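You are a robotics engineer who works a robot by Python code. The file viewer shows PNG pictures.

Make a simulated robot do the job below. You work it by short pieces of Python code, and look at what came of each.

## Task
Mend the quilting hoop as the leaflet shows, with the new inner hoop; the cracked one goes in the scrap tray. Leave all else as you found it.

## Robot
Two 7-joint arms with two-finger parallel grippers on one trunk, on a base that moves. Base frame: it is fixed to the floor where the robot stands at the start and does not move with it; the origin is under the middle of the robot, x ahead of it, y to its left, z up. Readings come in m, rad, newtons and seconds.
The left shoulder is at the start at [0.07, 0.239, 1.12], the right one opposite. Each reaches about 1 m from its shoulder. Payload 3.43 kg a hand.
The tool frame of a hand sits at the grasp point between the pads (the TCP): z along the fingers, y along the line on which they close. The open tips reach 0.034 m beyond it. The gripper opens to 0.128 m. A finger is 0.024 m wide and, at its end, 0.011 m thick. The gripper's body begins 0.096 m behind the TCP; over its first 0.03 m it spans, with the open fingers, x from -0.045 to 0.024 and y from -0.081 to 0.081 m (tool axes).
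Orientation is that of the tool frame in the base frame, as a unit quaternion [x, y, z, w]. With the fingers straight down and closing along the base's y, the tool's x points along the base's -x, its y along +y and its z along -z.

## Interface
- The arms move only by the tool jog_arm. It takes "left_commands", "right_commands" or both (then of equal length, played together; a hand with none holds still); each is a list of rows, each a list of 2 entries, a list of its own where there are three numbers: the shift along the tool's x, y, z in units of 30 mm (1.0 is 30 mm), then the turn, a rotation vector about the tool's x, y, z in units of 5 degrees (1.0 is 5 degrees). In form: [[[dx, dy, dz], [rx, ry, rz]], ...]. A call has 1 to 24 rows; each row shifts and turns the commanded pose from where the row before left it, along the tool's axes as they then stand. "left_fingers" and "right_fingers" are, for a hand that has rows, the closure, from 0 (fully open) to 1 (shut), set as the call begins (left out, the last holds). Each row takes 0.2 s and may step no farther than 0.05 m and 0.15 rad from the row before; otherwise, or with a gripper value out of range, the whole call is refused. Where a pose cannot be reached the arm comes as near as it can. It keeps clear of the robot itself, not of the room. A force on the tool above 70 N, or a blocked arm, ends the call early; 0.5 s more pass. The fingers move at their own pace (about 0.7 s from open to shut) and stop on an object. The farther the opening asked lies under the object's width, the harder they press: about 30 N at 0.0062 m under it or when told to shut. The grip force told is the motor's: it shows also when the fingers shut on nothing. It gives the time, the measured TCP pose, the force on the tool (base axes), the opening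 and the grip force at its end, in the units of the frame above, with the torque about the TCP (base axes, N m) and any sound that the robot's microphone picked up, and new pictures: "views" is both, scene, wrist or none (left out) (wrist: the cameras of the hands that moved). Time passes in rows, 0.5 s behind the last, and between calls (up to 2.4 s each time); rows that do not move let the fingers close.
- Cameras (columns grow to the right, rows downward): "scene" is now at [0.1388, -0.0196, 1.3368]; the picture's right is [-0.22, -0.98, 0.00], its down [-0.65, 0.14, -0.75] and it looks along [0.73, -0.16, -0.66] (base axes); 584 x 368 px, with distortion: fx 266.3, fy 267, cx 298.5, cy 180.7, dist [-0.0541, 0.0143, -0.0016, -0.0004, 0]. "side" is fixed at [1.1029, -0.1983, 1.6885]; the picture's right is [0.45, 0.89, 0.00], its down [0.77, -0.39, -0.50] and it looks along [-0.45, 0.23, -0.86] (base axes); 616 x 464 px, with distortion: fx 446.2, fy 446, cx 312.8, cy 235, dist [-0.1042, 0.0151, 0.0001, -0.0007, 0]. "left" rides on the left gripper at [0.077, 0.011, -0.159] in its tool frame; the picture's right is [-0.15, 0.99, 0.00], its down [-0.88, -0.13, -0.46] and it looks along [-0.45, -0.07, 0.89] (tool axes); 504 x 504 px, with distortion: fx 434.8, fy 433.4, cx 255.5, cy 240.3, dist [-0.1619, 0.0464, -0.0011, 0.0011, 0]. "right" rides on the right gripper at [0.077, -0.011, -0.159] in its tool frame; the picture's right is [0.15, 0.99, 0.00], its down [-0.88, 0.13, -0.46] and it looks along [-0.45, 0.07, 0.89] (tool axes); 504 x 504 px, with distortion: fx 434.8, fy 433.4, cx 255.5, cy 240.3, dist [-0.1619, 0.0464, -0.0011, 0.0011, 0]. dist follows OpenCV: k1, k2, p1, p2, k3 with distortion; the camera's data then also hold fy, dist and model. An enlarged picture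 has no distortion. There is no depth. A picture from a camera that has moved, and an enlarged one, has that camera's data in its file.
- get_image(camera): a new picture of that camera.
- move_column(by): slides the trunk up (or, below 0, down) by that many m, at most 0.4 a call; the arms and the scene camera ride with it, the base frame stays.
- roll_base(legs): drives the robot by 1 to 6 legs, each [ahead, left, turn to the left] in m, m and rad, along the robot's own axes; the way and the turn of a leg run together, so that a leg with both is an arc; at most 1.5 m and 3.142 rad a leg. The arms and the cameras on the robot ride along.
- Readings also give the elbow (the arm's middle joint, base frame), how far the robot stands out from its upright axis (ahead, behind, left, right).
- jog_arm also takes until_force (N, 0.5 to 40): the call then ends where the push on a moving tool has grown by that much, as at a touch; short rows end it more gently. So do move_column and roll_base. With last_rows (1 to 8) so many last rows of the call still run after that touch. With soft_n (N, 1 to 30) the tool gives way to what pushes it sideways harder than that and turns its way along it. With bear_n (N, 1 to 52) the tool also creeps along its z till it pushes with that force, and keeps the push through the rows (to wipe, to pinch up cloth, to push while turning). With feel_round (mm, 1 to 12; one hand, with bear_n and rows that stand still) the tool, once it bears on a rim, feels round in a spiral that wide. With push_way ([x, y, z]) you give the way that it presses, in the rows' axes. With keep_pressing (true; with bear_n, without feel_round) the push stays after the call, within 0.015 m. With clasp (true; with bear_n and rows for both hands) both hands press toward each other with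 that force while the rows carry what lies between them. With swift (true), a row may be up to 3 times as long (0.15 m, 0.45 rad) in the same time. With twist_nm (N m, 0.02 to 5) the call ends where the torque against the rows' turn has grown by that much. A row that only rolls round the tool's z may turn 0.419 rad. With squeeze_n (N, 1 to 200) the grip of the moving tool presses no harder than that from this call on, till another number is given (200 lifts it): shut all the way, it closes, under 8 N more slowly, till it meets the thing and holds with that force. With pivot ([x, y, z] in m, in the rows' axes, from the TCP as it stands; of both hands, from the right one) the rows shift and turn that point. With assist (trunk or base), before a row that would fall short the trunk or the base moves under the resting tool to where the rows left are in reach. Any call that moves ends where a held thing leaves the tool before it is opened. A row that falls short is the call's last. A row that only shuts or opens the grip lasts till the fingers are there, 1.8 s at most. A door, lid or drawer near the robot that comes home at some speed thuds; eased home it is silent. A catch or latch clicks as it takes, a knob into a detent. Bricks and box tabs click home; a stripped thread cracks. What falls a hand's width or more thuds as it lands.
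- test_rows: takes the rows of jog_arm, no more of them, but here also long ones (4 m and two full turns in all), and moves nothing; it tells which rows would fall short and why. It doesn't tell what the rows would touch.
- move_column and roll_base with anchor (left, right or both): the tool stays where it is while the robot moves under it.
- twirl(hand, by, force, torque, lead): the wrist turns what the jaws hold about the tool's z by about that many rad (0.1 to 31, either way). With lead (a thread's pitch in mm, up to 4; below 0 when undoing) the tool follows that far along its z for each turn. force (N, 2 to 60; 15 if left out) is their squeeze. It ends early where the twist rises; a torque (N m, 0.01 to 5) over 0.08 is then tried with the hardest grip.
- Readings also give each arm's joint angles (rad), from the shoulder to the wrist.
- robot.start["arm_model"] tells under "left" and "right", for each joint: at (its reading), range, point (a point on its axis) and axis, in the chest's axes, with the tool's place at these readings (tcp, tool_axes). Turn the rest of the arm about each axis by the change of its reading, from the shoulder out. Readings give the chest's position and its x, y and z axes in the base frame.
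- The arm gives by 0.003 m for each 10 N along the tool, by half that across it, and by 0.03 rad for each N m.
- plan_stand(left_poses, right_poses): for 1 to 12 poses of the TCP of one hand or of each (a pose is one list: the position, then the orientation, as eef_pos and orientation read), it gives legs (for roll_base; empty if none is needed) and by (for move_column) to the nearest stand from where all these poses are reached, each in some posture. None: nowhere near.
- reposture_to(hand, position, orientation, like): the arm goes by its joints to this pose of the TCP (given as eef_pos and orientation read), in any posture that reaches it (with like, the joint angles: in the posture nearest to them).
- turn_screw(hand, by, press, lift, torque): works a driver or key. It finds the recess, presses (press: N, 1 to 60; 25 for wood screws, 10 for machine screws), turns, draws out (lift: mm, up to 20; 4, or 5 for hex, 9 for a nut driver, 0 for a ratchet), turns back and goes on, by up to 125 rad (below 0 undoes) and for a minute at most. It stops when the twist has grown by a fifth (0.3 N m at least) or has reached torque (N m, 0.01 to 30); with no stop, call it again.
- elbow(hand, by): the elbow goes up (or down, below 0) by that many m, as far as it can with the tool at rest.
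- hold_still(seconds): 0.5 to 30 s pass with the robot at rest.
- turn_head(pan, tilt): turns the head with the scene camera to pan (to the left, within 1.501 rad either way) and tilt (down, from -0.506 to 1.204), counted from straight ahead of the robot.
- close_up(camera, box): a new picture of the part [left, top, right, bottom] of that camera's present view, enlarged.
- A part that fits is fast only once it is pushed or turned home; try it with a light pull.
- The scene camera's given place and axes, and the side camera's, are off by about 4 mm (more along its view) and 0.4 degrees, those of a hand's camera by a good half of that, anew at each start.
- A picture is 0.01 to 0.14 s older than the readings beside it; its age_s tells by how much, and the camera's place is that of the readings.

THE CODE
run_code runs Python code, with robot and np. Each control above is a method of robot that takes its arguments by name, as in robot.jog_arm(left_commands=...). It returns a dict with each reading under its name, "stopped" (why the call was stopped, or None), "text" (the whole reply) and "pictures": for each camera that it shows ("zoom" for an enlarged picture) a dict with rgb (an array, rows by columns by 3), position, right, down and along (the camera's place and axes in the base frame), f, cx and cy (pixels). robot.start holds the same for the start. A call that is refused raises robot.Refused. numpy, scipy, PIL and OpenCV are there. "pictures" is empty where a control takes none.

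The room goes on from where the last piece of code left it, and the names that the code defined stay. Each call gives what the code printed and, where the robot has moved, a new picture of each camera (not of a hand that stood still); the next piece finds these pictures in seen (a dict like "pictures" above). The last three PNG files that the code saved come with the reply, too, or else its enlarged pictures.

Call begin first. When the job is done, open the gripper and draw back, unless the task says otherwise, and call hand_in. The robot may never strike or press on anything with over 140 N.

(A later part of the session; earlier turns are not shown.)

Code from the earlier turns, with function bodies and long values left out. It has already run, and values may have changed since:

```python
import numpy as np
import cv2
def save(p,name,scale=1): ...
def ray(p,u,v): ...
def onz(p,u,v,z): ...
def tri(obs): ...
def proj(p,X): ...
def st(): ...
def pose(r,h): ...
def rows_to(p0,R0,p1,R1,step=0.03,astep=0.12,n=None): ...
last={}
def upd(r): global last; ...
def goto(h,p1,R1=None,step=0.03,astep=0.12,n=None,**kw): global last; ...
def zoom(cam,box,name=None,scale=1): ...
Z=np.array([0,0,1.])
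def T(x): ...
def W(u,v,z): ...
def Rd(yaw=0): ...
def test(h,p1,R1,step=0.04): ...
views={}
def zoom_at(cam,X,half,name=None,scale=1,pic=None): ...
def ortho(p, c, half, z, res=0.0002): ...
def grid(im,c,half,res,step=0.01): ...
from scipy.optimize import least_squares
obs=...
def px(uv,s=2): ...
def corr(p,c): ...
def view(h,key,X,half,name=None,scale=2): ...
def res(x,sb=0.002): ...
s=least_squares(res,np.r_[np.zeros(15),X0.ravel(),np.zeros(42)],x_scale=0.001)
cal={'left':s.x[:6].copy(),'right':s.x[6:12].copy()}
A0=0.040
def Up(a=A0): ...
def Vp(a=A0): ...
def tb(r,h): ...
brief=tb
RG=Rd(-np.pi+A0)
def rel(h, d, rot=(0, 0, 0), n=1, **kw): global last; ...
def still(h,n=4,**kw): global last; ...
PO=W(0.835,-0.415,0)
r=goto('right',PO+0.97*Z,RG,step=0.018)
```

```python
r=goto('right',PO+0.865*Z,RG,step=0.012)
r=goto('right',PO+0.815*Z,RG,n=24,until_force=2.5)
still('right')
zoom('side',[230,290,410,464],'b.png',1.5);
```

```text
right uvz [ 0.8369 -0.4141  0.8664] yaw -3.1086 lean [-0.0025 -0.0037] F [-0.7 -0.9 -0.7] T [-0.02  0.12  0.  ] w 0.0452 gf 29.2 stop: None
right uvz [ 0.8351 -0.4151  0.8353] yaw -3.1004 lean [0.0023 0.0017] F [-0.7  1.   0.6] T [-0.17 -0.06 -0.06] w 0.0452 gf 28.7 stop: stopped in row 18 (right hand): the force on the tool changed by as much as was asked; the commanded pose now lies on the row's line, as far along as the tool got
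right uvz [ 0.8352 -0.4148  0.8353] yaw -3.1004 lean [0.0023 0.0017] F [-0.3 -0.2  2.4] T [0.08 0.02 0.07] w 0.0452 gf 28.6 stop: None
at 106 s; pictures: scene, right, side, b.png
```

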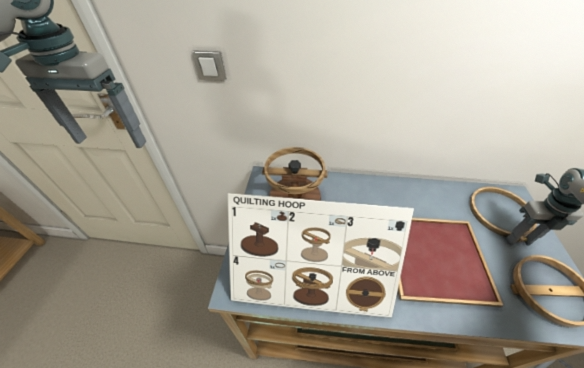

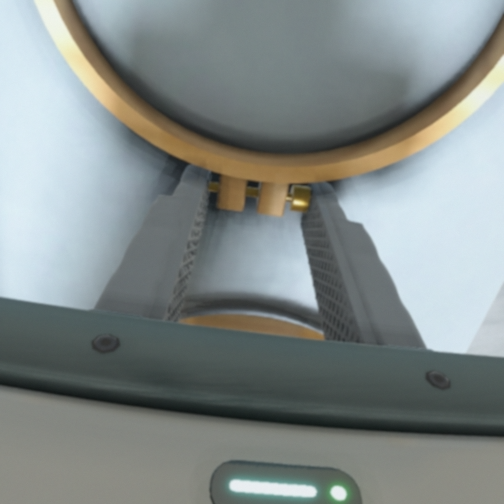

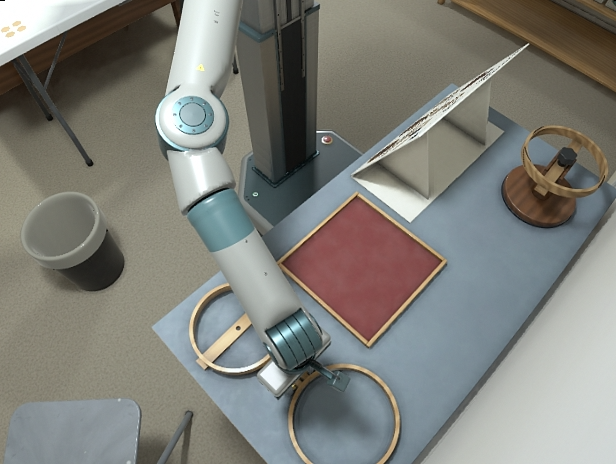

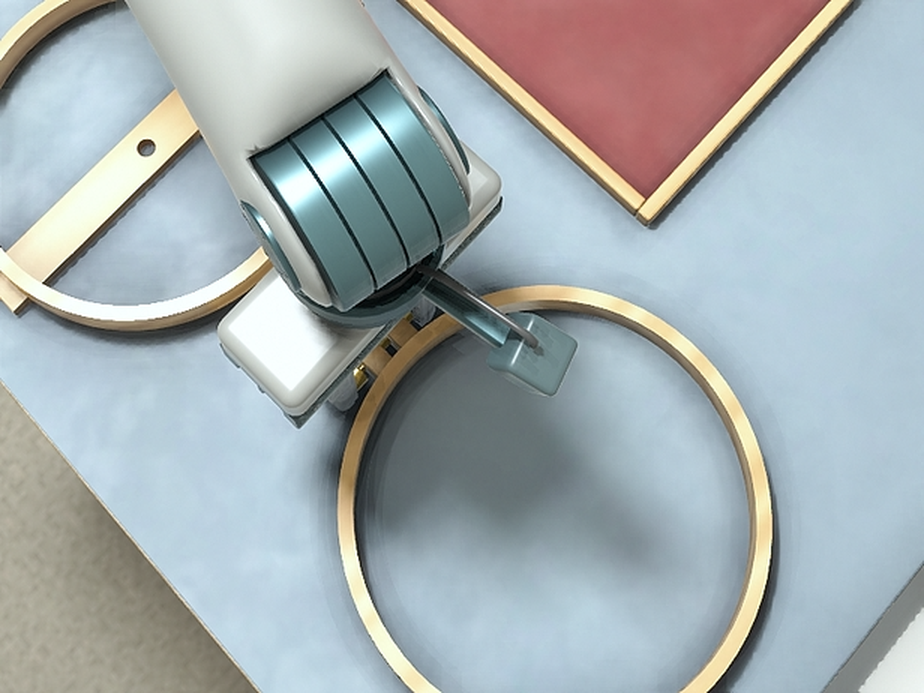

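```python
OUT_PARK=pose(last,'right')
r=still('right',n=5,right_fingers=0.42)
r=rel('right',0.12*Z,n=8)
NH=W(0.671,-0.432,0.82)
r=goto('right',W(0.70,-0.43,1.0),Rd(-np.pi+A0),right_fingers=0.0)
view('right','n1',NH,200,'a.png');
```

```text
right uvz [ 0.8343 -0.4145  0.8345] yaw -3.1004 lean [0.0003 0.002 ] F [ 0.3 -0.3  0.8] T [ 0.03 -0.02 -0.01] w 0.0741 gf 0.2 stop: None
right uvz [ 0.8347 -0.4151  0.9549] yaw -3.1004 lean [0.0003 0.002 ] F [ 0.2 -0.9 -0.3] T [ 0.03 -0.05 -0.03] w 0.0741 gf 0.1 stop: None
right uvz [ 0.6989 -0.4296  1.0001] yaw -3.1004 lean [0. 0.] F [-0.5  0.6  0.2] T [0.01 0.03 0.  ] w 0.128 gf 0.1 stop: None
at 111 s; pictures: scene, right, side, a.png
```

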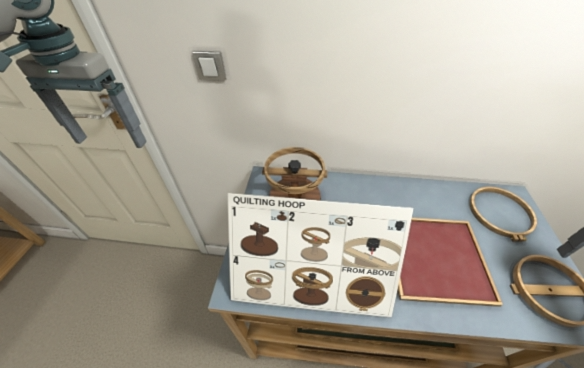

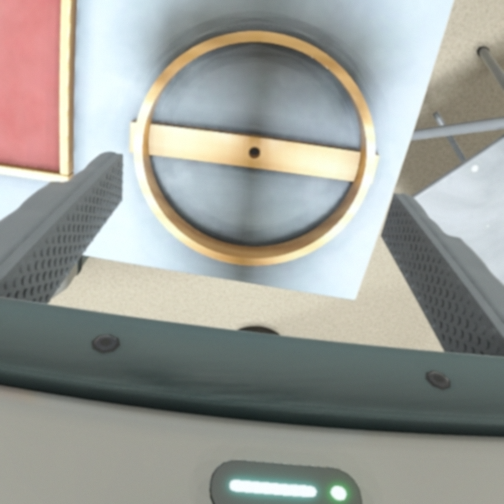

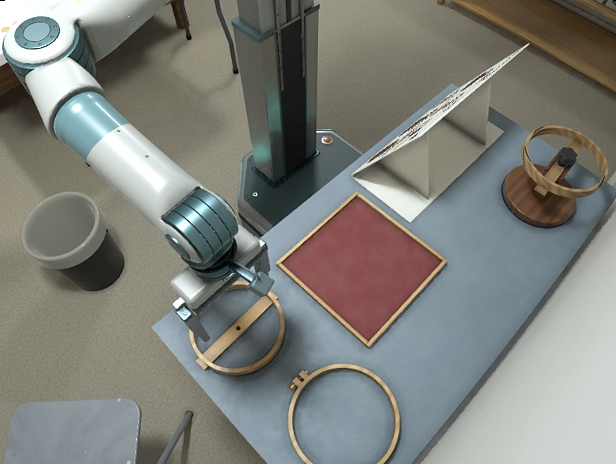

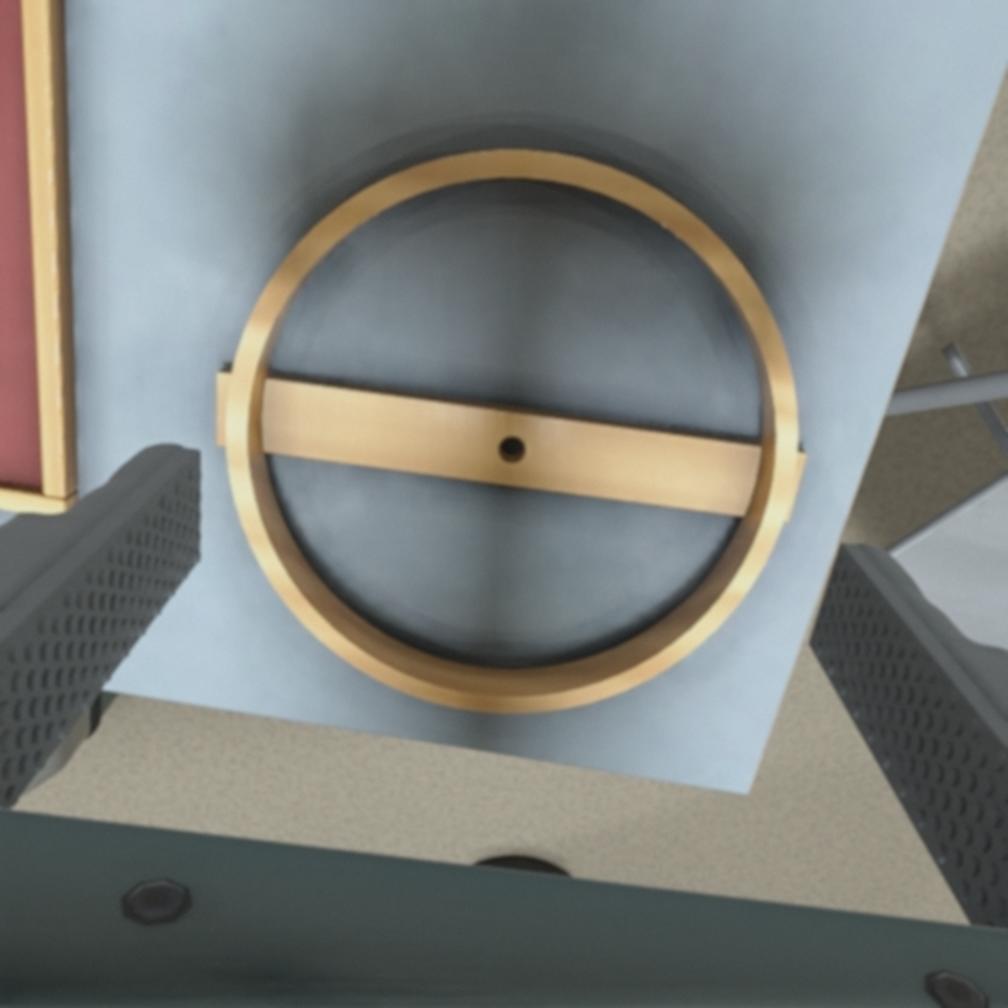

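```python
KC=W(0.940,0.3126,0)
RK=Rd(-0.384)
print(test('left',KC+1.15*Z,RK),test('left',KC+0.977*Z,RK))
r=goto('left',W(0.86,0.40,1.2),RK)
r=goto('left',KC+1.05*Z,RK,step=0.02,left_fingers=0.45)
r=goto('left',KC+1.02*Z,RK,n=6)
p=view('left','k1',KC+0.966*Z,110,'a.png')
c=(0.94,0.3125)
save(grid(ortho(corr(p,cal['left']),c,0.04,0.966,0.0001),c,0.04,0.0001),'b.png')
print(last['left_joint angles'],T(np.array(last['left_elbow'])))
```

```text
every row is in reach every row is in reach
left uvz [0.8593 0.3996 1.1992] yaw -0.3868 lean [-0.0012  0.0026] F [-0.3  0.4  0. ] T [ 0.03  0.   -0.04] w 0.128 gf 0.0 stop: None
left uvz [0.9393 0.3131 1.0507] yaw -0.3828 lean [-0.0026 -0.0012] F [ 0.8 -0.5  0.6] T [ 0.01 -0.   -0.03] w 0.0706 gf 0.0 stop: None
left uvz [0.9391 0.3131 1.0197] yaw -0.3828 lean [-0.0007 -0.0019] F [-0.3  0.6 -0.6] T [-0.02  0.01  0.01] w 0.0706 gf 0.0 stop: None
[1.447, 0.253, -1.492, 1.094, 1.442, -1.552, 0.45] [0.6888 0.5451 1.2672]
at 120 s; pictures: scene, left, side, a.png, b.png
```

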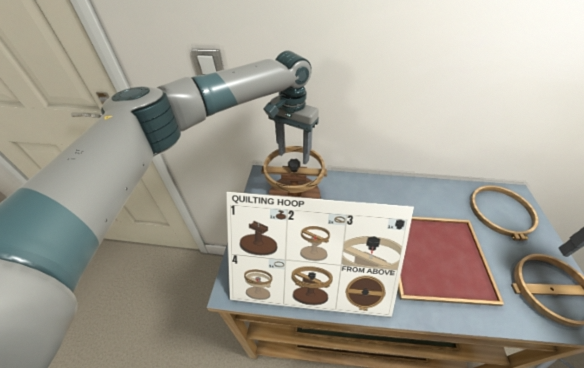

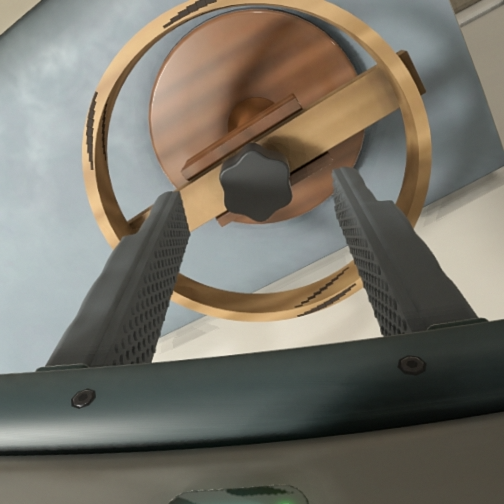

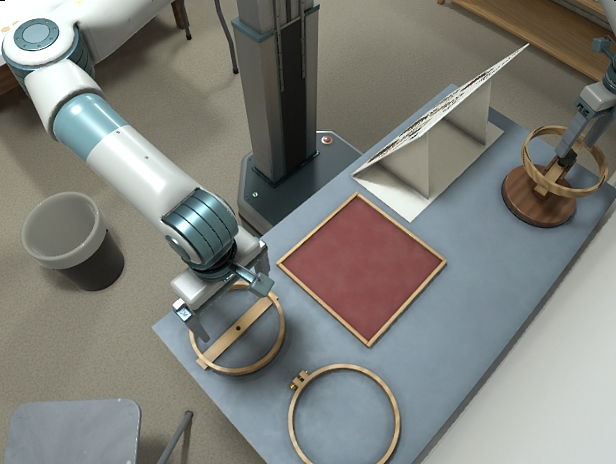

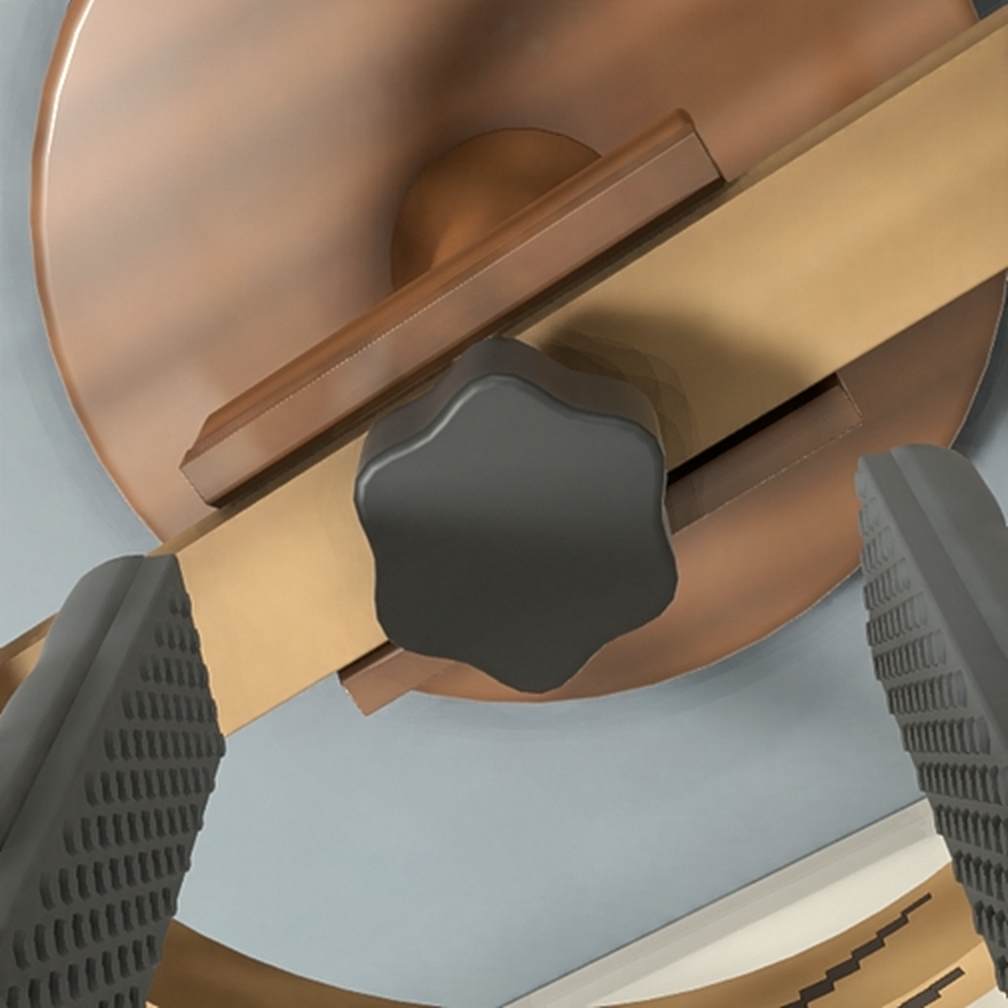

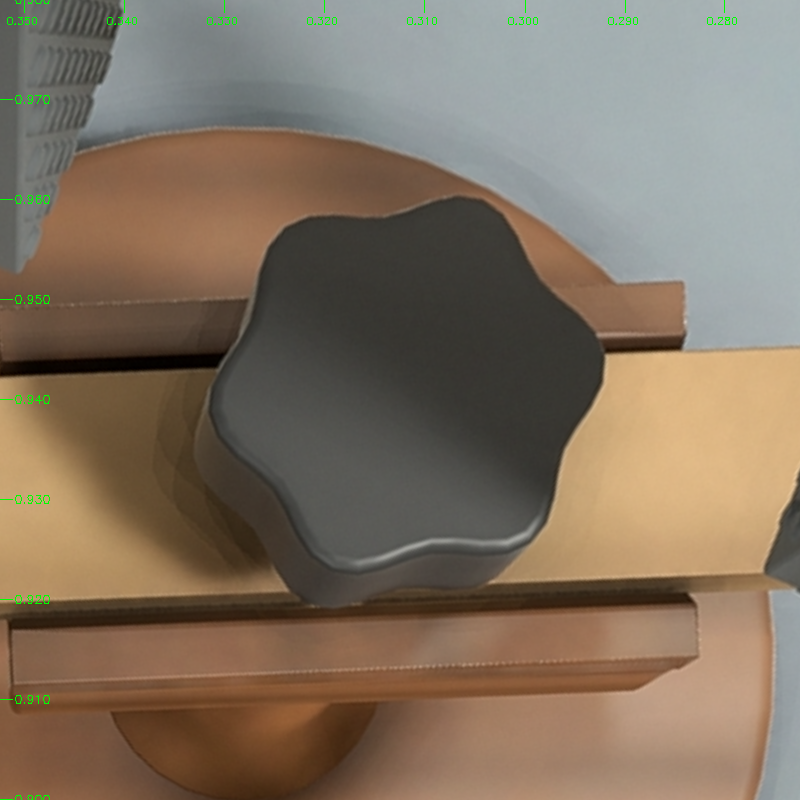

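```python
def res2(x):
    X=x[15:36].reshape(-1,3)
    return np.r_[res(x),(X[:6,2].mean()-0.9562)/0.0003]
s2=least_squares(res2,s.x,x_scale=0.001)
print(s2.x[:6],s2.x[6:12],'off',T(s2.x[12:15]),np.sqrt(np.mean(s2.fun**2)))
for X in s2.x[15:36].reshape(-1,3): print(T(X),T(X+s2.x[12:15]))
cal={'left':s2.x[:6].copy(),'right':s2.x[6:12].copy()}
CR=s2.x[15:36].reshape(-1,3).copy()
pk=corr(views['k1'],cal['left'])
print(T(onz(pk,*px((517,531)),0.966)))
full=view('left','k2',KC+0.956*Z,200)
im=np.ascontiguousarray(cv2.resize(full['rgb'],None,fx=2,fy=2,interpolation=cv2.INTER_CUBIC))
for uv in proj(corr(full,cal['left']),CR): cv2.drawMarker(im,(int(round(uv[0]*2+0.5)),int(round(uv[1]*2+0.5))),(0,255,0),cv2.MARKER_CROSS,14,1)
save(im,'a.png')
```

```text
[0.0002 0.0001 0.0008 0.0055 0.0014 0.0012] [-0.0018  0.0004 -0.0015  0.0021  0.0011 -0.0016] off [-0.      0.0006 -0.0004] 0.6034573022002735
[0.85   0.314  0.9562] [0.85   0.3146 0.9559]
[0.8557 0.3557 0.956 ] [0.8557 0.3563 0.9557]
[0.8572 0.2671 0.9559] [0.8571 0.2677 0.9555]
[0.8883 0.2392 0.9568] [0.8882 0.2398 0.9565]
[1.0314 0.2892 0.9559] [1.0313 0.2898 0.9555]
[1.0276 0.331  0.9561] [1.0276 0.3316 0.9558]
[0.94   0.3123 0.9659] [0.9399 0.3129 0.9655]
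[0.9411 0.312  0.966 ]
at 120 s; pictures: scene, side, a.png
```

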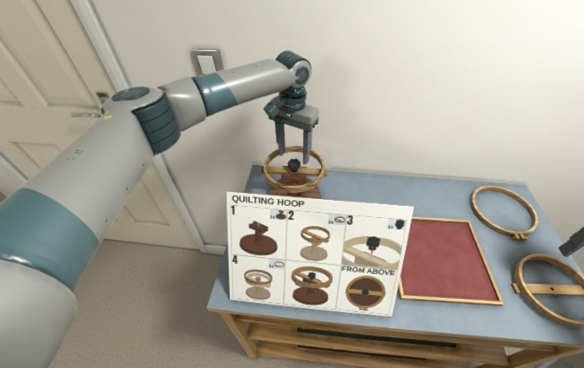

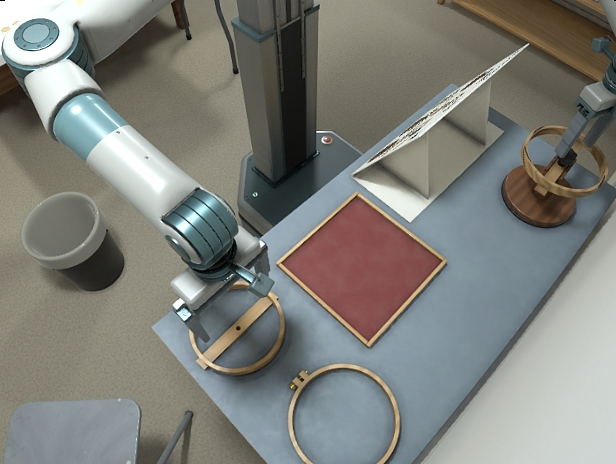

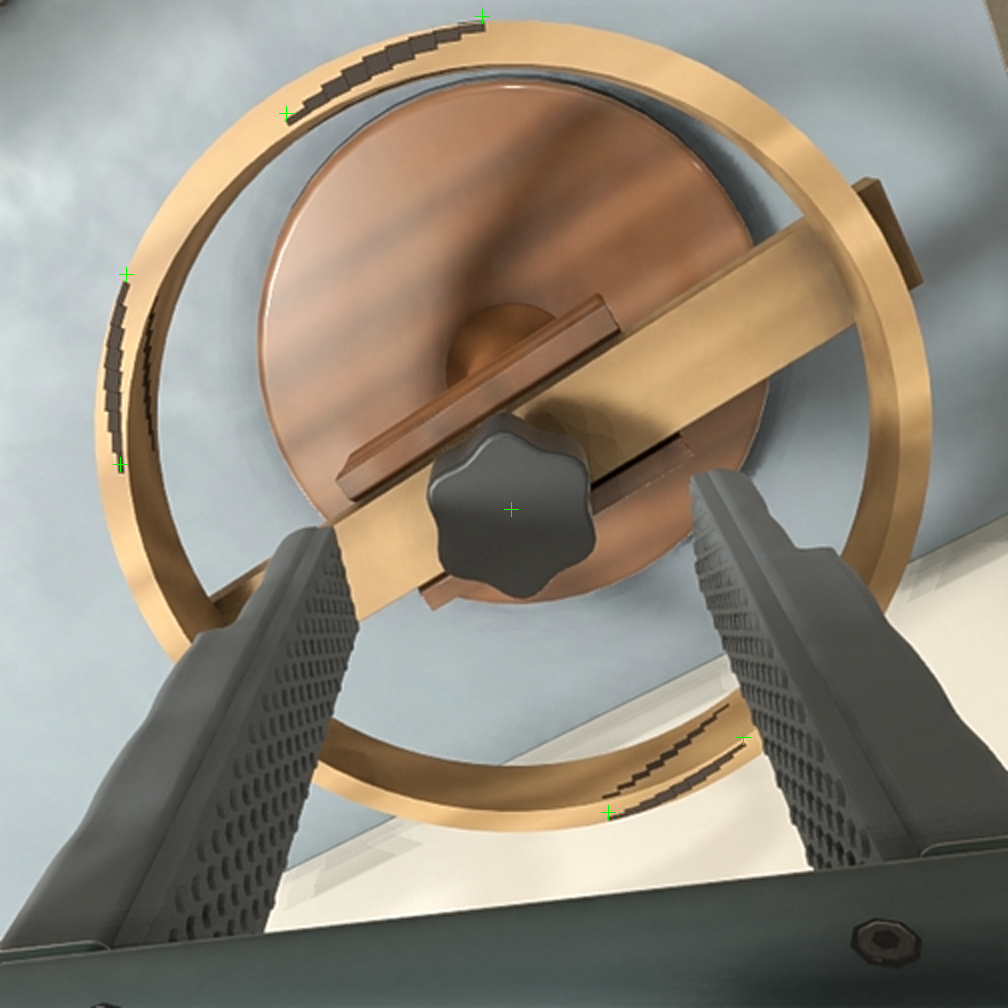

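```python
obs['k2']=[(288,122),(485,24),(125,283),(121,472),(610,819),(745,744),(514,515)]
keys=list('ABCDEFG')+['k2']
def res3(x):
    X=x[15:36].reshape(-1,3);o=[]
    for j,k in enumerate(keys):
        rt=k in ('E','F','G')
        c=x[6:12] if rt else x[:6]
        dv=x[36+6*j:42+6*j]
        XX=X+(x[12:15] if k not in ('A','B','C','D') else 0)
        o.append(((proj(corr(views[k],c+dv),XX)-np.array([px(a) for a in obs[k]]))/0.5).ravel())
        o.append(dv[:3]/0.0003);o.append(dv[3:]/0.0007)
    for c in (x[:6],x[6:12]): o.append(c[:3]/0.002);o.append(c[3:]/0.004)
    o.append(x[12:15]/np.array([0.002,0.002,0.001])); o.append([(X[:6,2].mean()-0.9562)/0.0003])
    return np.concatenate(o)
s3=least_squares(res3,np.r_[s2.x,np.zeros(6)],x_scale=0.001)
print(s3.x[:6],s3.x[6:12],'off',T(s3.x[12:15]),np.sqrt(np.mean(s3.fun**2)))
for X in s3.x[15:36].reshape(-1,3): print(T(X),T(X+s3.x[12:15]))
print(s3.x[36:].reshape(-1,6)*1000)
for k in ['A','B','C','D','k1','k2']:
    p=views[k]; Rt=p['tool'][1]
    print(k,Rt.inv().apply(np.array(p['position'])-p['tool'][0]),Rt.inv().apply(p['along']))
```

```text
[ 0.0018  0.0004  0.0006  0.0054 -0.0016  0.0032] [-0.0013  0.0005 -0.0035  0.0017  0.0004  0.0002] off [0.0005 0.0004 0.0008] 0.6640451444007213
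[0.8497 0.3142 0.956 ] [0.8502 0.3146 0.9568]
[0.8555 0.356  0.9559] [0.856  0.3564 0.9567]
[0.8568 0.2671 0.956 ] [0.8572 0.2675 0.9569]
[0.8879 0.2391 0.9567] [0.8884 0.2395 0.9576]
[1.0315 0.289  0.956 ] [1.0319 0.2894 0.9568]
[1.0278 0.3309 0.9562] [1.0283 0.3313 0.957 ]
[0.9399 0.3124 0.9655] [0.9403 0.3128 0.9664]
[[ 0.1822 -0.369   0.0342  0.7555  0.3546  0.3198]
 [-0.3909  0.2092 -0.0641 -0.3137 -0.5571 -0.2974]
 [-0.157   0.1483  0.1606 -0.248  -0.1223 -0.1016]
 [ 0.0085 -0.0468 -0.2695  0.1958 -0.2762 -0.0575]
 [-0.2211 -0.1383 -0.1554  0.3078 -0.5236 -0.1682]
 [ 0.0747 -0.0051  0.1337  0.0346  0.2473  0.2136]
 [ 0.117   0.1553 -0.0566 -0.2904  0.2877 -0.04  ]
 [ 0.3988  0.067   0.1514 -0.2244  0.5515  0.235 ]]
A [ 0.0768  0.0107 -0.1595] [-0.4513 -0.0652  0.89  ]
B [ 0.0775  0.0093 -0.1589] [-0.4501 -0.0668  0.8905]
C [ 0.0774  0.0104 -0.1605] [-0.4506 -0.068   0.8902]
D [ 0.0763  0.011  -0.1602] [-0.451  -0.0652  0.8902]
k1 [ 0.0749  0.0112 -0.1602] [-0.4522 -0.067   0.8895]
k2 [ 0.0749  0.0112 -0.1602] [-0.4522 -0.0669  0.8895]
at 120 s; pictures: none, as the robot has not moved
```

```python
print(T(views['k1']['tool'][0]),T(views['k2']['tool'][0]))
g=robot.get_image(camera='left'); print(g.keys()); print(g['text'][:300])
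for i in range(2):
    upd(robot.hold_still(seconds=1.5)); brief(last,'left'); print(last['time_s'],last['chest position'],last['chest axes'])
    g=robot.get_image(camera='left')['pictures']['left']; p,Rt=pose(last,'left')
    print(Rt.inv().apply(g['position']-p),g['age_s'],T(g['position']),T(views['k2']['position']))
```

```text
[0.9403 0.3137 1.0198] [0.9403 0.3137 1.0198]
dict_keys(['stopped', 'text', 'taken', 'pictures'])
taken
left uvz [0.9403 0.3136 1.0198] yaw -0.3828 lean [-0.0007 -0.0019] F [-0.6  0.1  0.7] T [ 0.02 -0.05 -0.02] w 0.0706 gf 0.1 stop: None
121.7 [0.1229, 0.2753, 1.3166] [[0.9504, 0.3109, -0.0041], [-0.3109, 0.9505, 0.002], [0.0045, -0.0006, 1.0]]
[ 0.0748  0.0112 -0.1602] 0.041 [0.8752 0.3522 1.18  ] [0.8752 0.3523 1.18  ]
left uvz [0.9403 0.3136 1.0198] yaw -0.3828 lean [-0.0007 -0.0019] F [-0.2  0.4  0.8] T [-0.02 -0.    0.  ] w 0.0706 gf 0.0 stop: None
123.2 [0.1229, 0.2753, 1.3166] [[0.9504, 0.3109, -0.0041], [-0.3109, 0.9505, 0.002], [0.0045, -0.0006, 1.0]]
[ 0.0748  0.0112 -0.1602] 0.042 [0.8752 0.3522 1.18  ] [0.8752 0.3523 1.18  ]
at 123 s; pictures: scene, side
```

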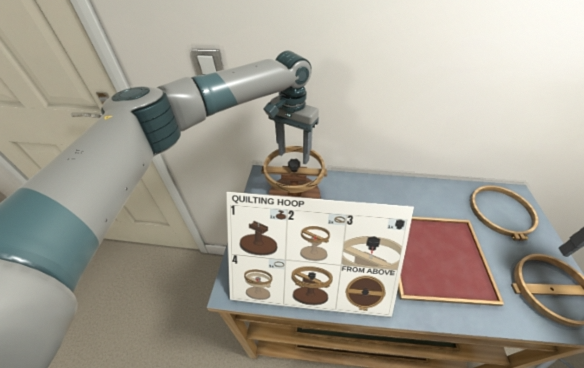

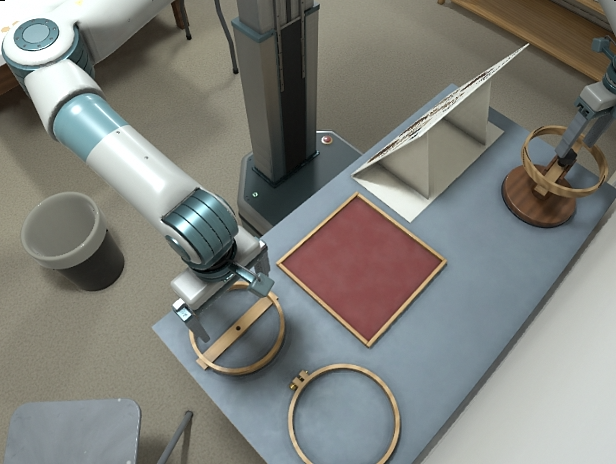

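```python
cal={'left':(s3.x[:6]+s2.x[:6])/2,'right':(s3.x[6:12]+s2.x[6:12])/2}
KC=W(0.9403,0.3127,0)
r=goto('left',KC+0.978*Z,RK,step=0.004,until_force=4)
r=still('left',n=6,left_fingers=1.0,squeeze_n=10)
r=still('left',n=5,left_fingers=1.0,squeeze_n=200)
p=view('left','k3',KC+0.966*Z,110,'a.png')
sA=zoom('side',[500,105,616,240],'b.png',1.5)
```

```text
left uvz [0.9403 0.3131 0.9781] yaw -0.3868 lean [-0.0007 -0.0019] F [-0.5 -0.5  0.1] T [ 0.    0.   -0.02] w 0.0706 gf 0.1 stop: None
left uvz [0.9401 0.3136 0.9781] yaw -0.3868 lean [0. 0.] F [-0.4 -0.4 -0.7] T [ 0.1  -0.07 -0.01] w 0.0355 gf 7.8 stop: None
left uvz [0.9401 0.3136 0.9781] yaw -0.3868 lean [0.0007 0.0019] F [-0.8  0.2  0. ] T [-0.04 -0.05  0.03] w 0.0351 gf 29.1 stop: None
at 131 s; pictures: scene, left, side, a.png, b.png
```

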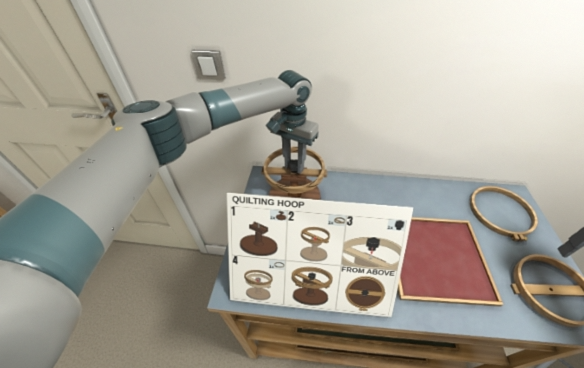

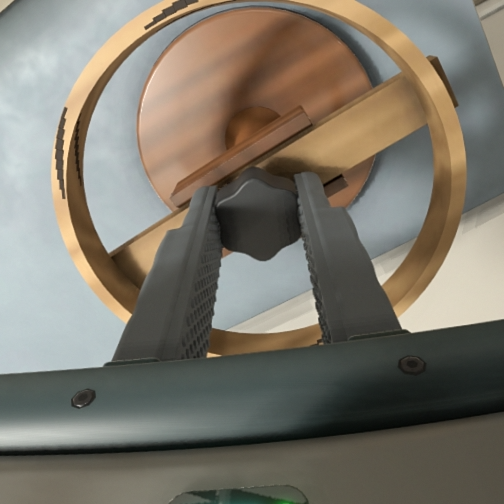

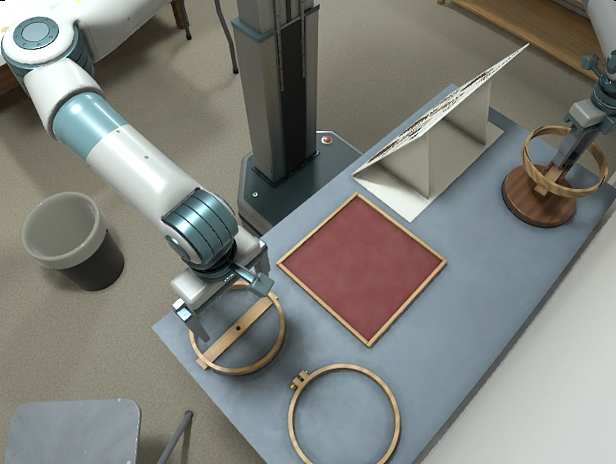

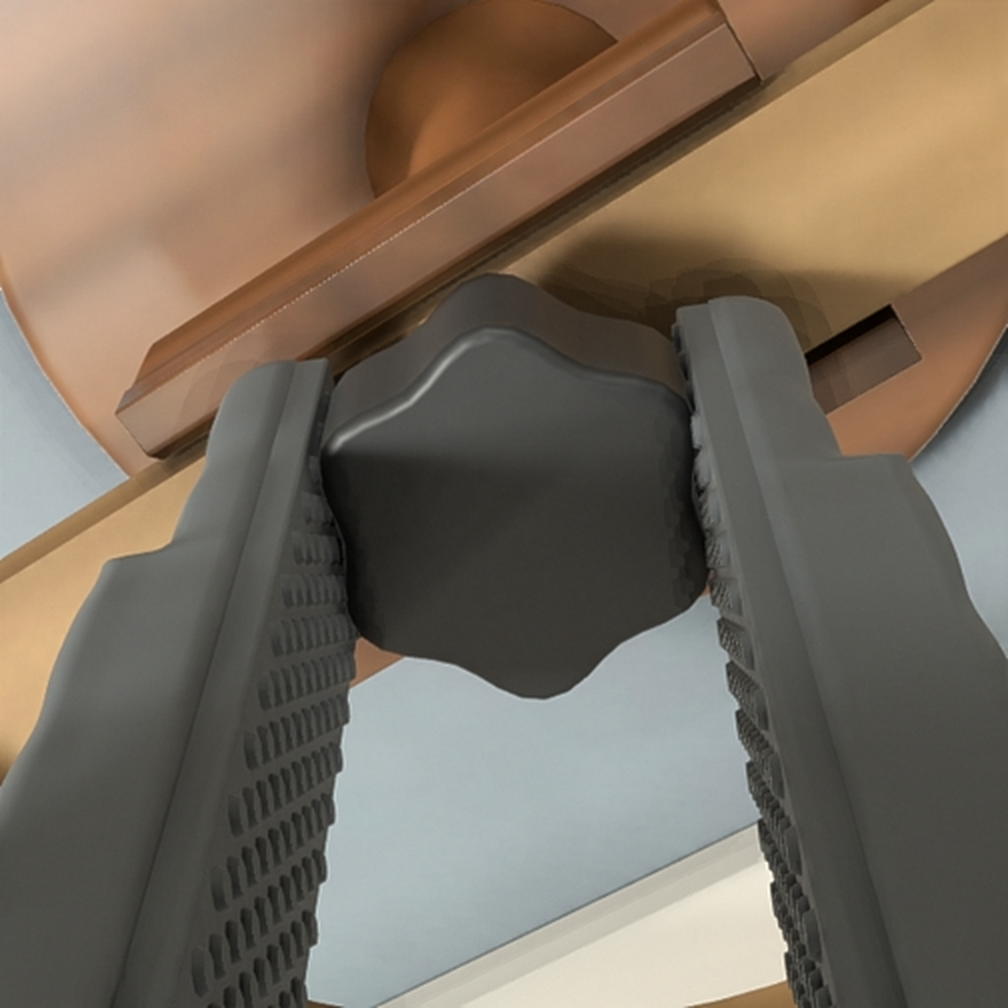

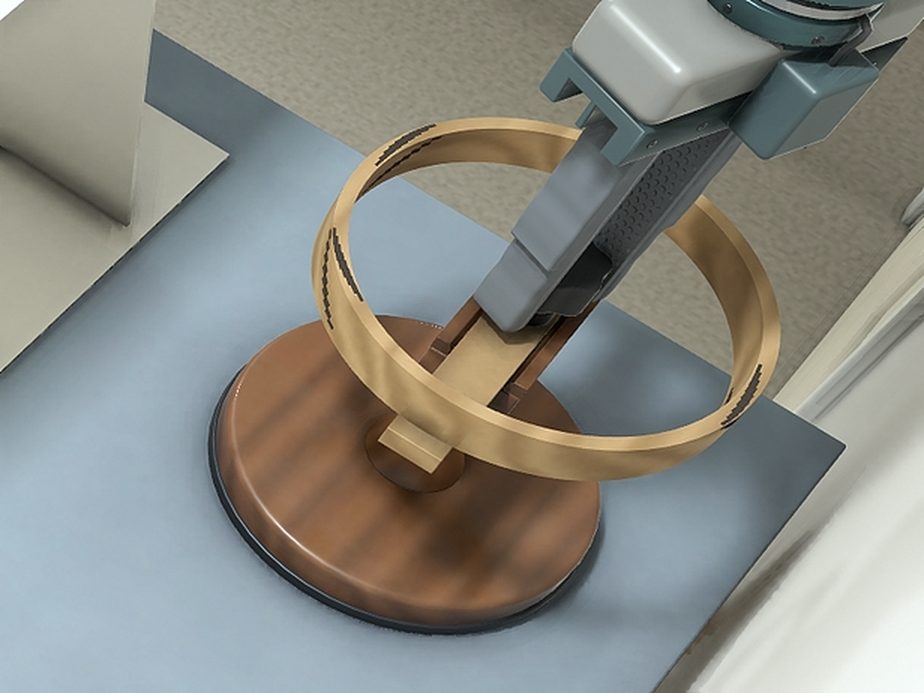

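```python
KNOB_GRASP=pose(last,'left')
for i in range(4):
    r=rel('left',[0,0,0],rot=[0,0,0.04],n=2)
sB=zoom('side',[500,105,616,240],'b.png',1.5)
```

```text
left uvz [0.9401 0.3136 0.9781] yaw -0.3508 lean [-0.0012  0.0025] F [-1.5  1.1 -0.2] T [ 0.02  0.   -0.12] w 0.0351 gf 29.1 stop: None
left uvz [0.9401 0.3136 0.9781] yaw -0.3128 lean [0.0006 0.0019] F [-1.5  0.8  0.5] T [-0.03 -0.03 -0.09] w 0.0351 gf 28.7 stop: None
left uvz [0.9403 0.3137 0.9782] yaw -0.2648 lean [0.0006 0.0019] F [-1.7  1.7  0. ] T [-0.03 -0.03 -0.11] w 0.0351 gf 28.8 stop: None
left uvz [0.9403 0.3137 0.9782] yaw -0.2248 lean [0.0005 0.0019] F [-1.6  0.9  0.1] T [-0.03  0.01 -0.09] w 0.0351 gf 28.8 stop: None
at 135 s; pictures: scene, left, side, b.png
```

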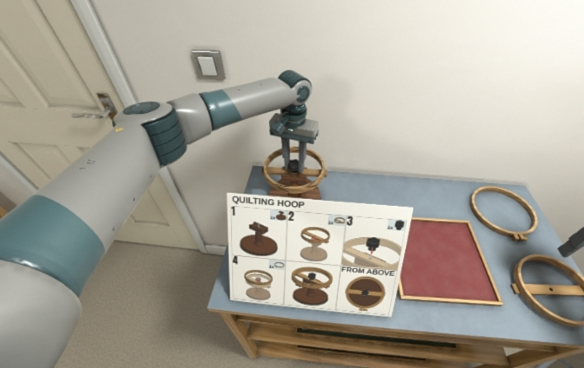

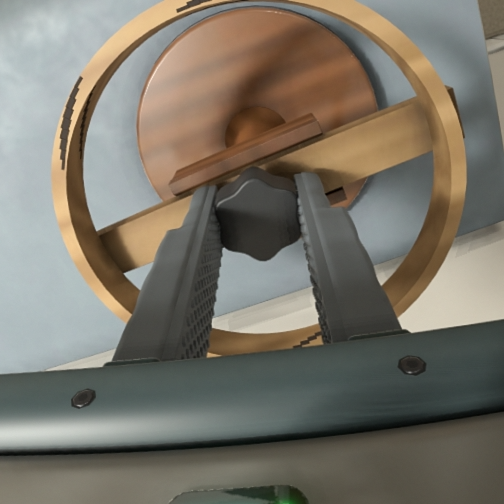

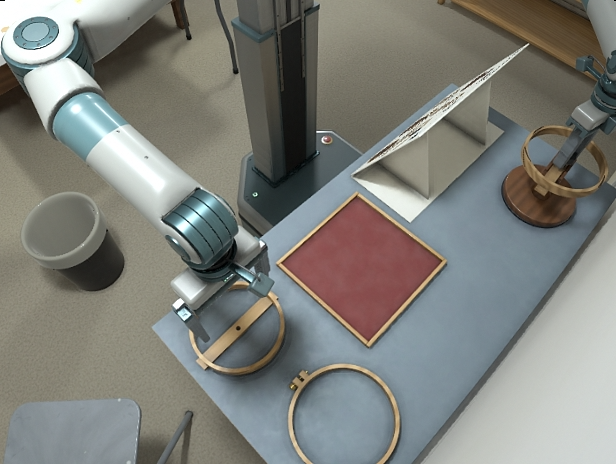

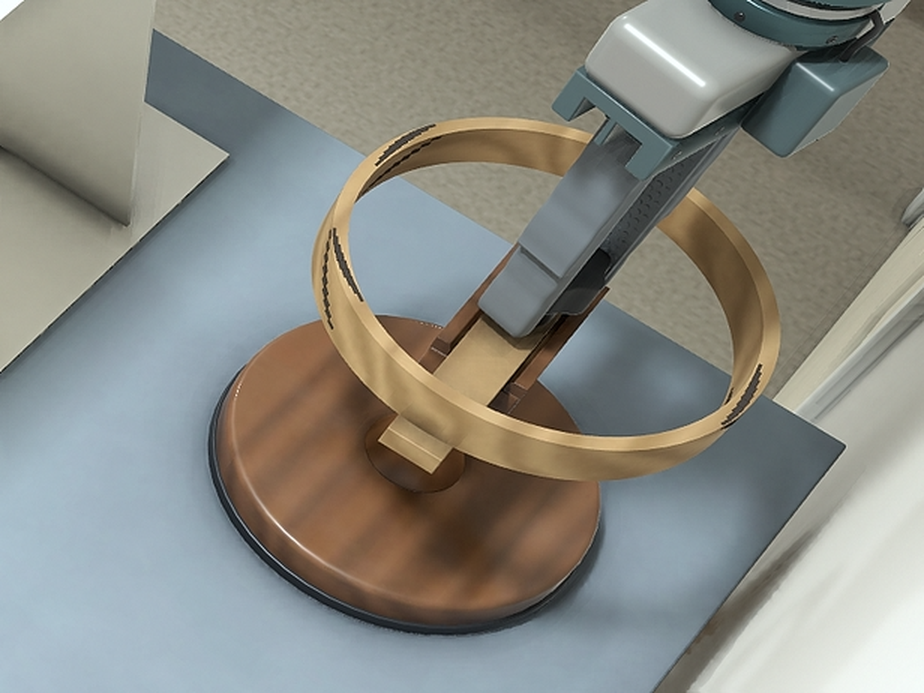

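```python
for i in range(3):
    r=rel('left',[0,0,0.00007],rot=[0,0,0.3],n=3)
r=robot.twirl(hand='left',by=-6.28,force=15,torque=0.3,lead=-1.25); upd(r); brief(r,'left'); print(r['text'][-900:])
sB=zoom('side',[500,105,616,240],'b.png',1.5)
```

```text
left uvz [0.9407 0.313  0.9782] yaw 0.0796 lean [-0.0018  0.0022] F [-1.1  0.7  0.1] T [-0.04 -0.02 -0.03] w 0.0351 gf 29.1 stop: None
left uvz [0.9406 0.3132 0.9782] yaw 0.3750 lean [-0.0022  0.0059] F [-2.1  2.8  0.3] T [-0.02 -0.04 -0.03] w 0.0351 gf 28.6 stop: None
left uvz [0.9405 0.3135 0.9783] yaw 0.6771 lean [-0.0007  0.0039] F [-2.4  3.6  1. ] T [-0.05 -0.05 -0.02] w 0.0351 gf 28.5 stop: None
left uvz [0.9392 0.3134 0.9789] yaw 0.6699 lean [-0.0043  0.0013] F [ 0.2 -0.7  0. ] T [-0.01  0.01 -0.03] w 0.0542 gf 0.1 stop: None
[-0.39, -0.03, 0.12]
left_ft_torque: [-0.01, 0.01, -0.03]
left_gripper_width: 0.0542
left_gripper_force: 0.1
left_joint angles: [1.19, 0.178, -1.037, 1.066, 1.011, -1.759, 1.398]
left_elbow: [0.4749, 0.697, 1.1732]
right_eef_pos: [0.7992, -0.1942, 0.9985]
right_orientation: [0.984, 0.176, -0.002, -0.002]
right_force: [-0.4, 0.8, 0.4]
right_mean force: [0.19, 0.28, -0.05]
right_ft_torque: [-0.01, -0.01, 0.01]
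right_gripper_width: 0.128
right_gripper_force: 0.0
right_joint angles: [1.381, 1.422, -1.553, 1.522, -1.59, 1.396, 0.061]
right_elbow: [0.4782, -0.3005, 1.2995]
trunk travel left (down, up): [-0.795, 0.145]
robot x, y, heading: [0.1168, 0.2747, 0.321]
stands out: [0.803, 0.299, 0.373, 0.741]
chest position: [0.1236, 0.2758, 1.314]
chest axes: [[0.9504, 0.3109, -0.004], [-0.3109, 0.9505, 0.0021], [0.0045, -0.0007, 1.0]]
head pan, tilt: [0.099, 0.799]
fingers rolled: -6.283
strokes: 3
at 169 s; pictures: scene, left, side, b.png
```

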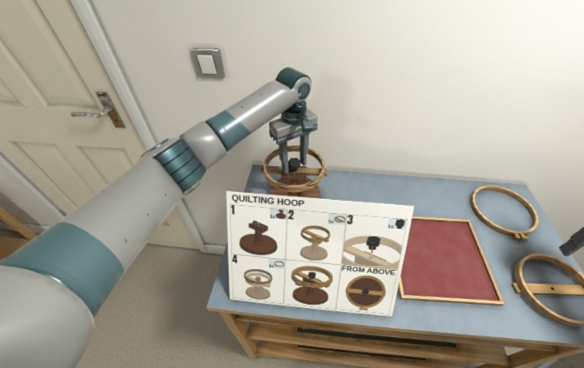

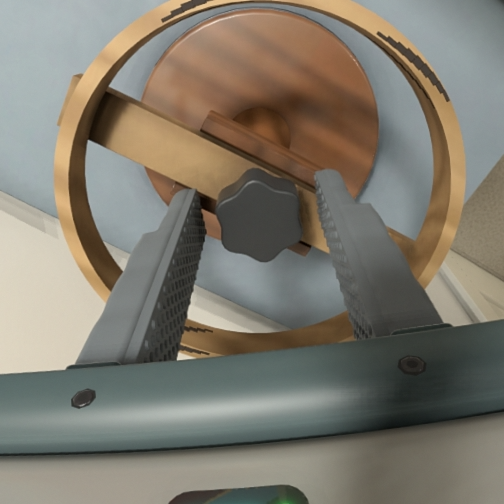

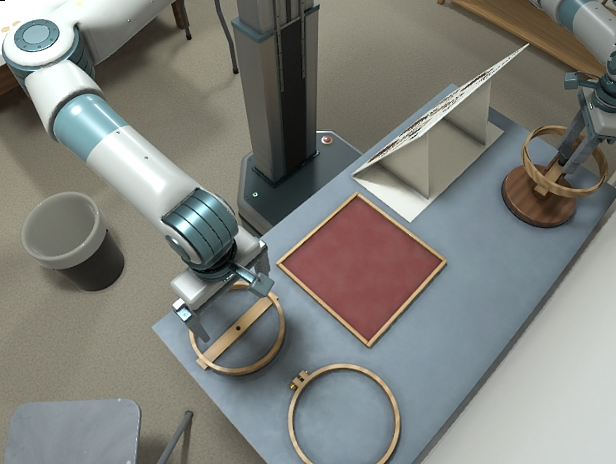

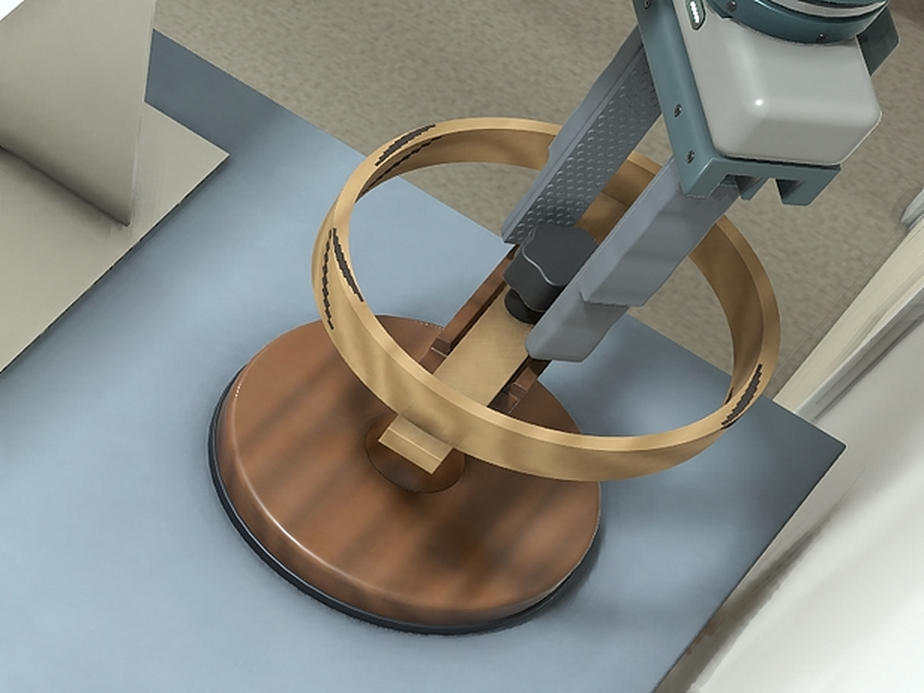

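```python
def info(r,h):
    print('  elbow',T(np.array(r[h+'_elbow'])),'q',r[h+'_joint angles'],'chest z',r['chest position'][2])
    print('  ',' | '.join(r['text'].split('head pan, tilt')[1].split('\n')[1:]))
r=robot.elbow(hand='left',by=0.14); upd(r); brief(r,'left'); info(r,'left')
r=robot.twirl(hand='left',by=-6.28,force=15,torque=0.3,lead=-1.25); upd(r); brief(r,'left'); info(r,'left')
sB=zoom('side',[500,105,616,240],'b.png',1.5)
```

```text
left uvz [0.9391 0.3135 0.9787] yaw 0.6699 lean [-0.0043  0.0013] F [-0.7  1.1  0.6] T [0.03 0.02 0.01] w 0.0542 gf 0.0 stop: None
  elbow [0.6902 0.5299 1.3121] q [1.587, 0.213, -1.93, 1.065, 1.763, -1.267, 1.487] chest z 1.3169
   
left uvz [0.94   0.3142 0.9801] yaw 0.6592 lean [-0.0056 -0.003 ] F [-0.2 -0.  -0.6] T [-0.    0.02  0.03] w 0.0542 gf 0.1 stop: None
  elbow [0.6786 0.5354 1.2169] q [1.312, 0.227, -1.319, 1.063, 1.262, -1.609, 1.456] chest z 1.3168
   fingers rolled: -6.283 | strokes: 3
at 202 s; pictures: scene, side, b.png
```

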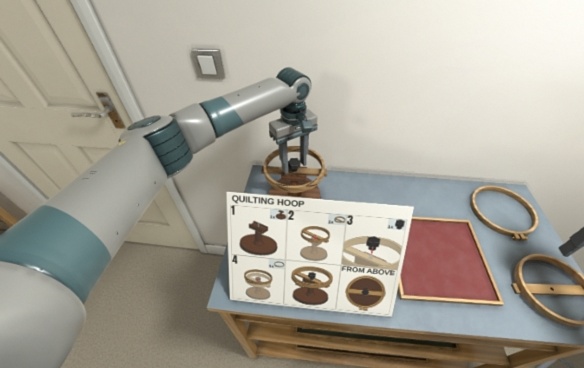

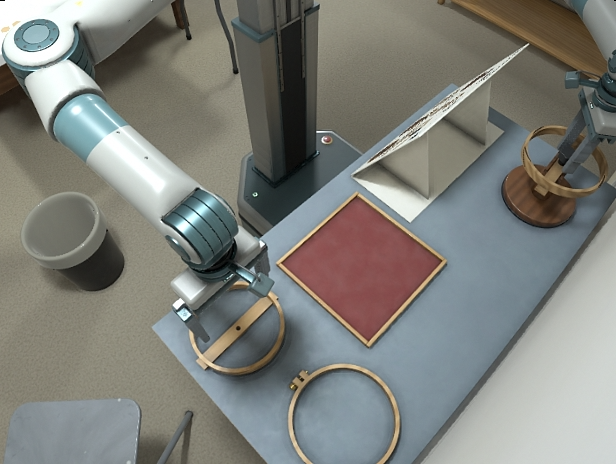

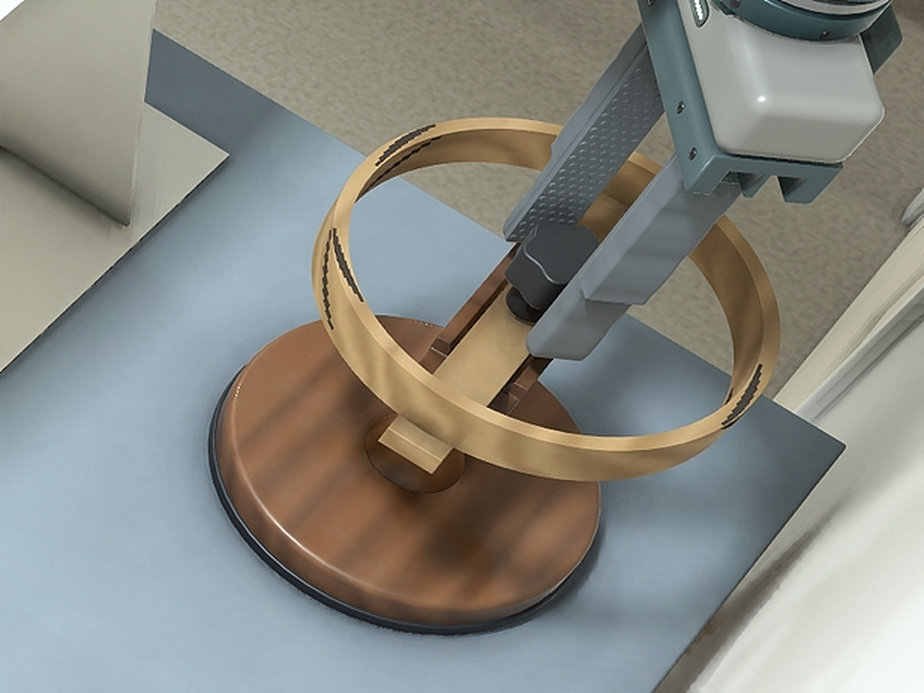

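```python
def elbow_up(h,z=1.32):
    d=z-last[h+'_elbow'][2]
    if d>0.01: upd(robot.elbow(hand=h,by=float(d)))
turns=2+1.06/6.283
for i in range(2):
    elbow_up('left')
    if i==0:
        p,Rt=pose(last,'left'); goto('left',W(0.9401,0.3134,p[2]),Rd(0.665),n=2)
    r=robot.twirl(hand='left',by=-6.28,force=15,torque=0.3,lead=-1.25); upd(r); brief(r,'left'); info(r,'left')
    if r['left_gripper_width']<0.045 or r['stopped']: break
sB=zoom('side',[500,105,616,240],'b.png',1.5)
```

```text
left uvz [0.9399 0.3139 0.9801] yaw 0.6682 lean [0.0039 0.0007] F [ 0.4 -0.4  0.9] T [-0.01 -0.03  0.  ] w 0.0542 gf 0.1 stop: None
left uvz [0.9385 0.3132 0.9811] yaw 0.6592 lean [-0.003   0.0056] F [ 0.9 -0.7  0.4] T [-0.03  0.02 -0.02] w 0.0542 gf 0.0 stop: None
  elbow [0.6802 0.5372 1.2229] q [1.328, 0.229, -1.36, 1.065, 1.285, -1.59, 1.464] chest z 1.3188
   fingers rolled: -6.283 | strokes: 3
left uvz [0.9406 0.3131 0.9865] yaw 0.6547 lean [-0.0053  0.0072] F [0.5 0.2 0. ] T [-0.01  0.    0.  ] w 0.0352 gf 12.7 stop: it has come off its thread and is still held
  elbow [0.6798 0.5308 1.2219] q [1.326, 0.227, -1.337, 1.065, 1.274, -1.613, 1.456] chest z 1.3193
   fingers rolled: -6.283 | strokes: 3 | stopped: it has come off its thread and is still held
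at 267 s; pictures: scene, left, side, b.png
```

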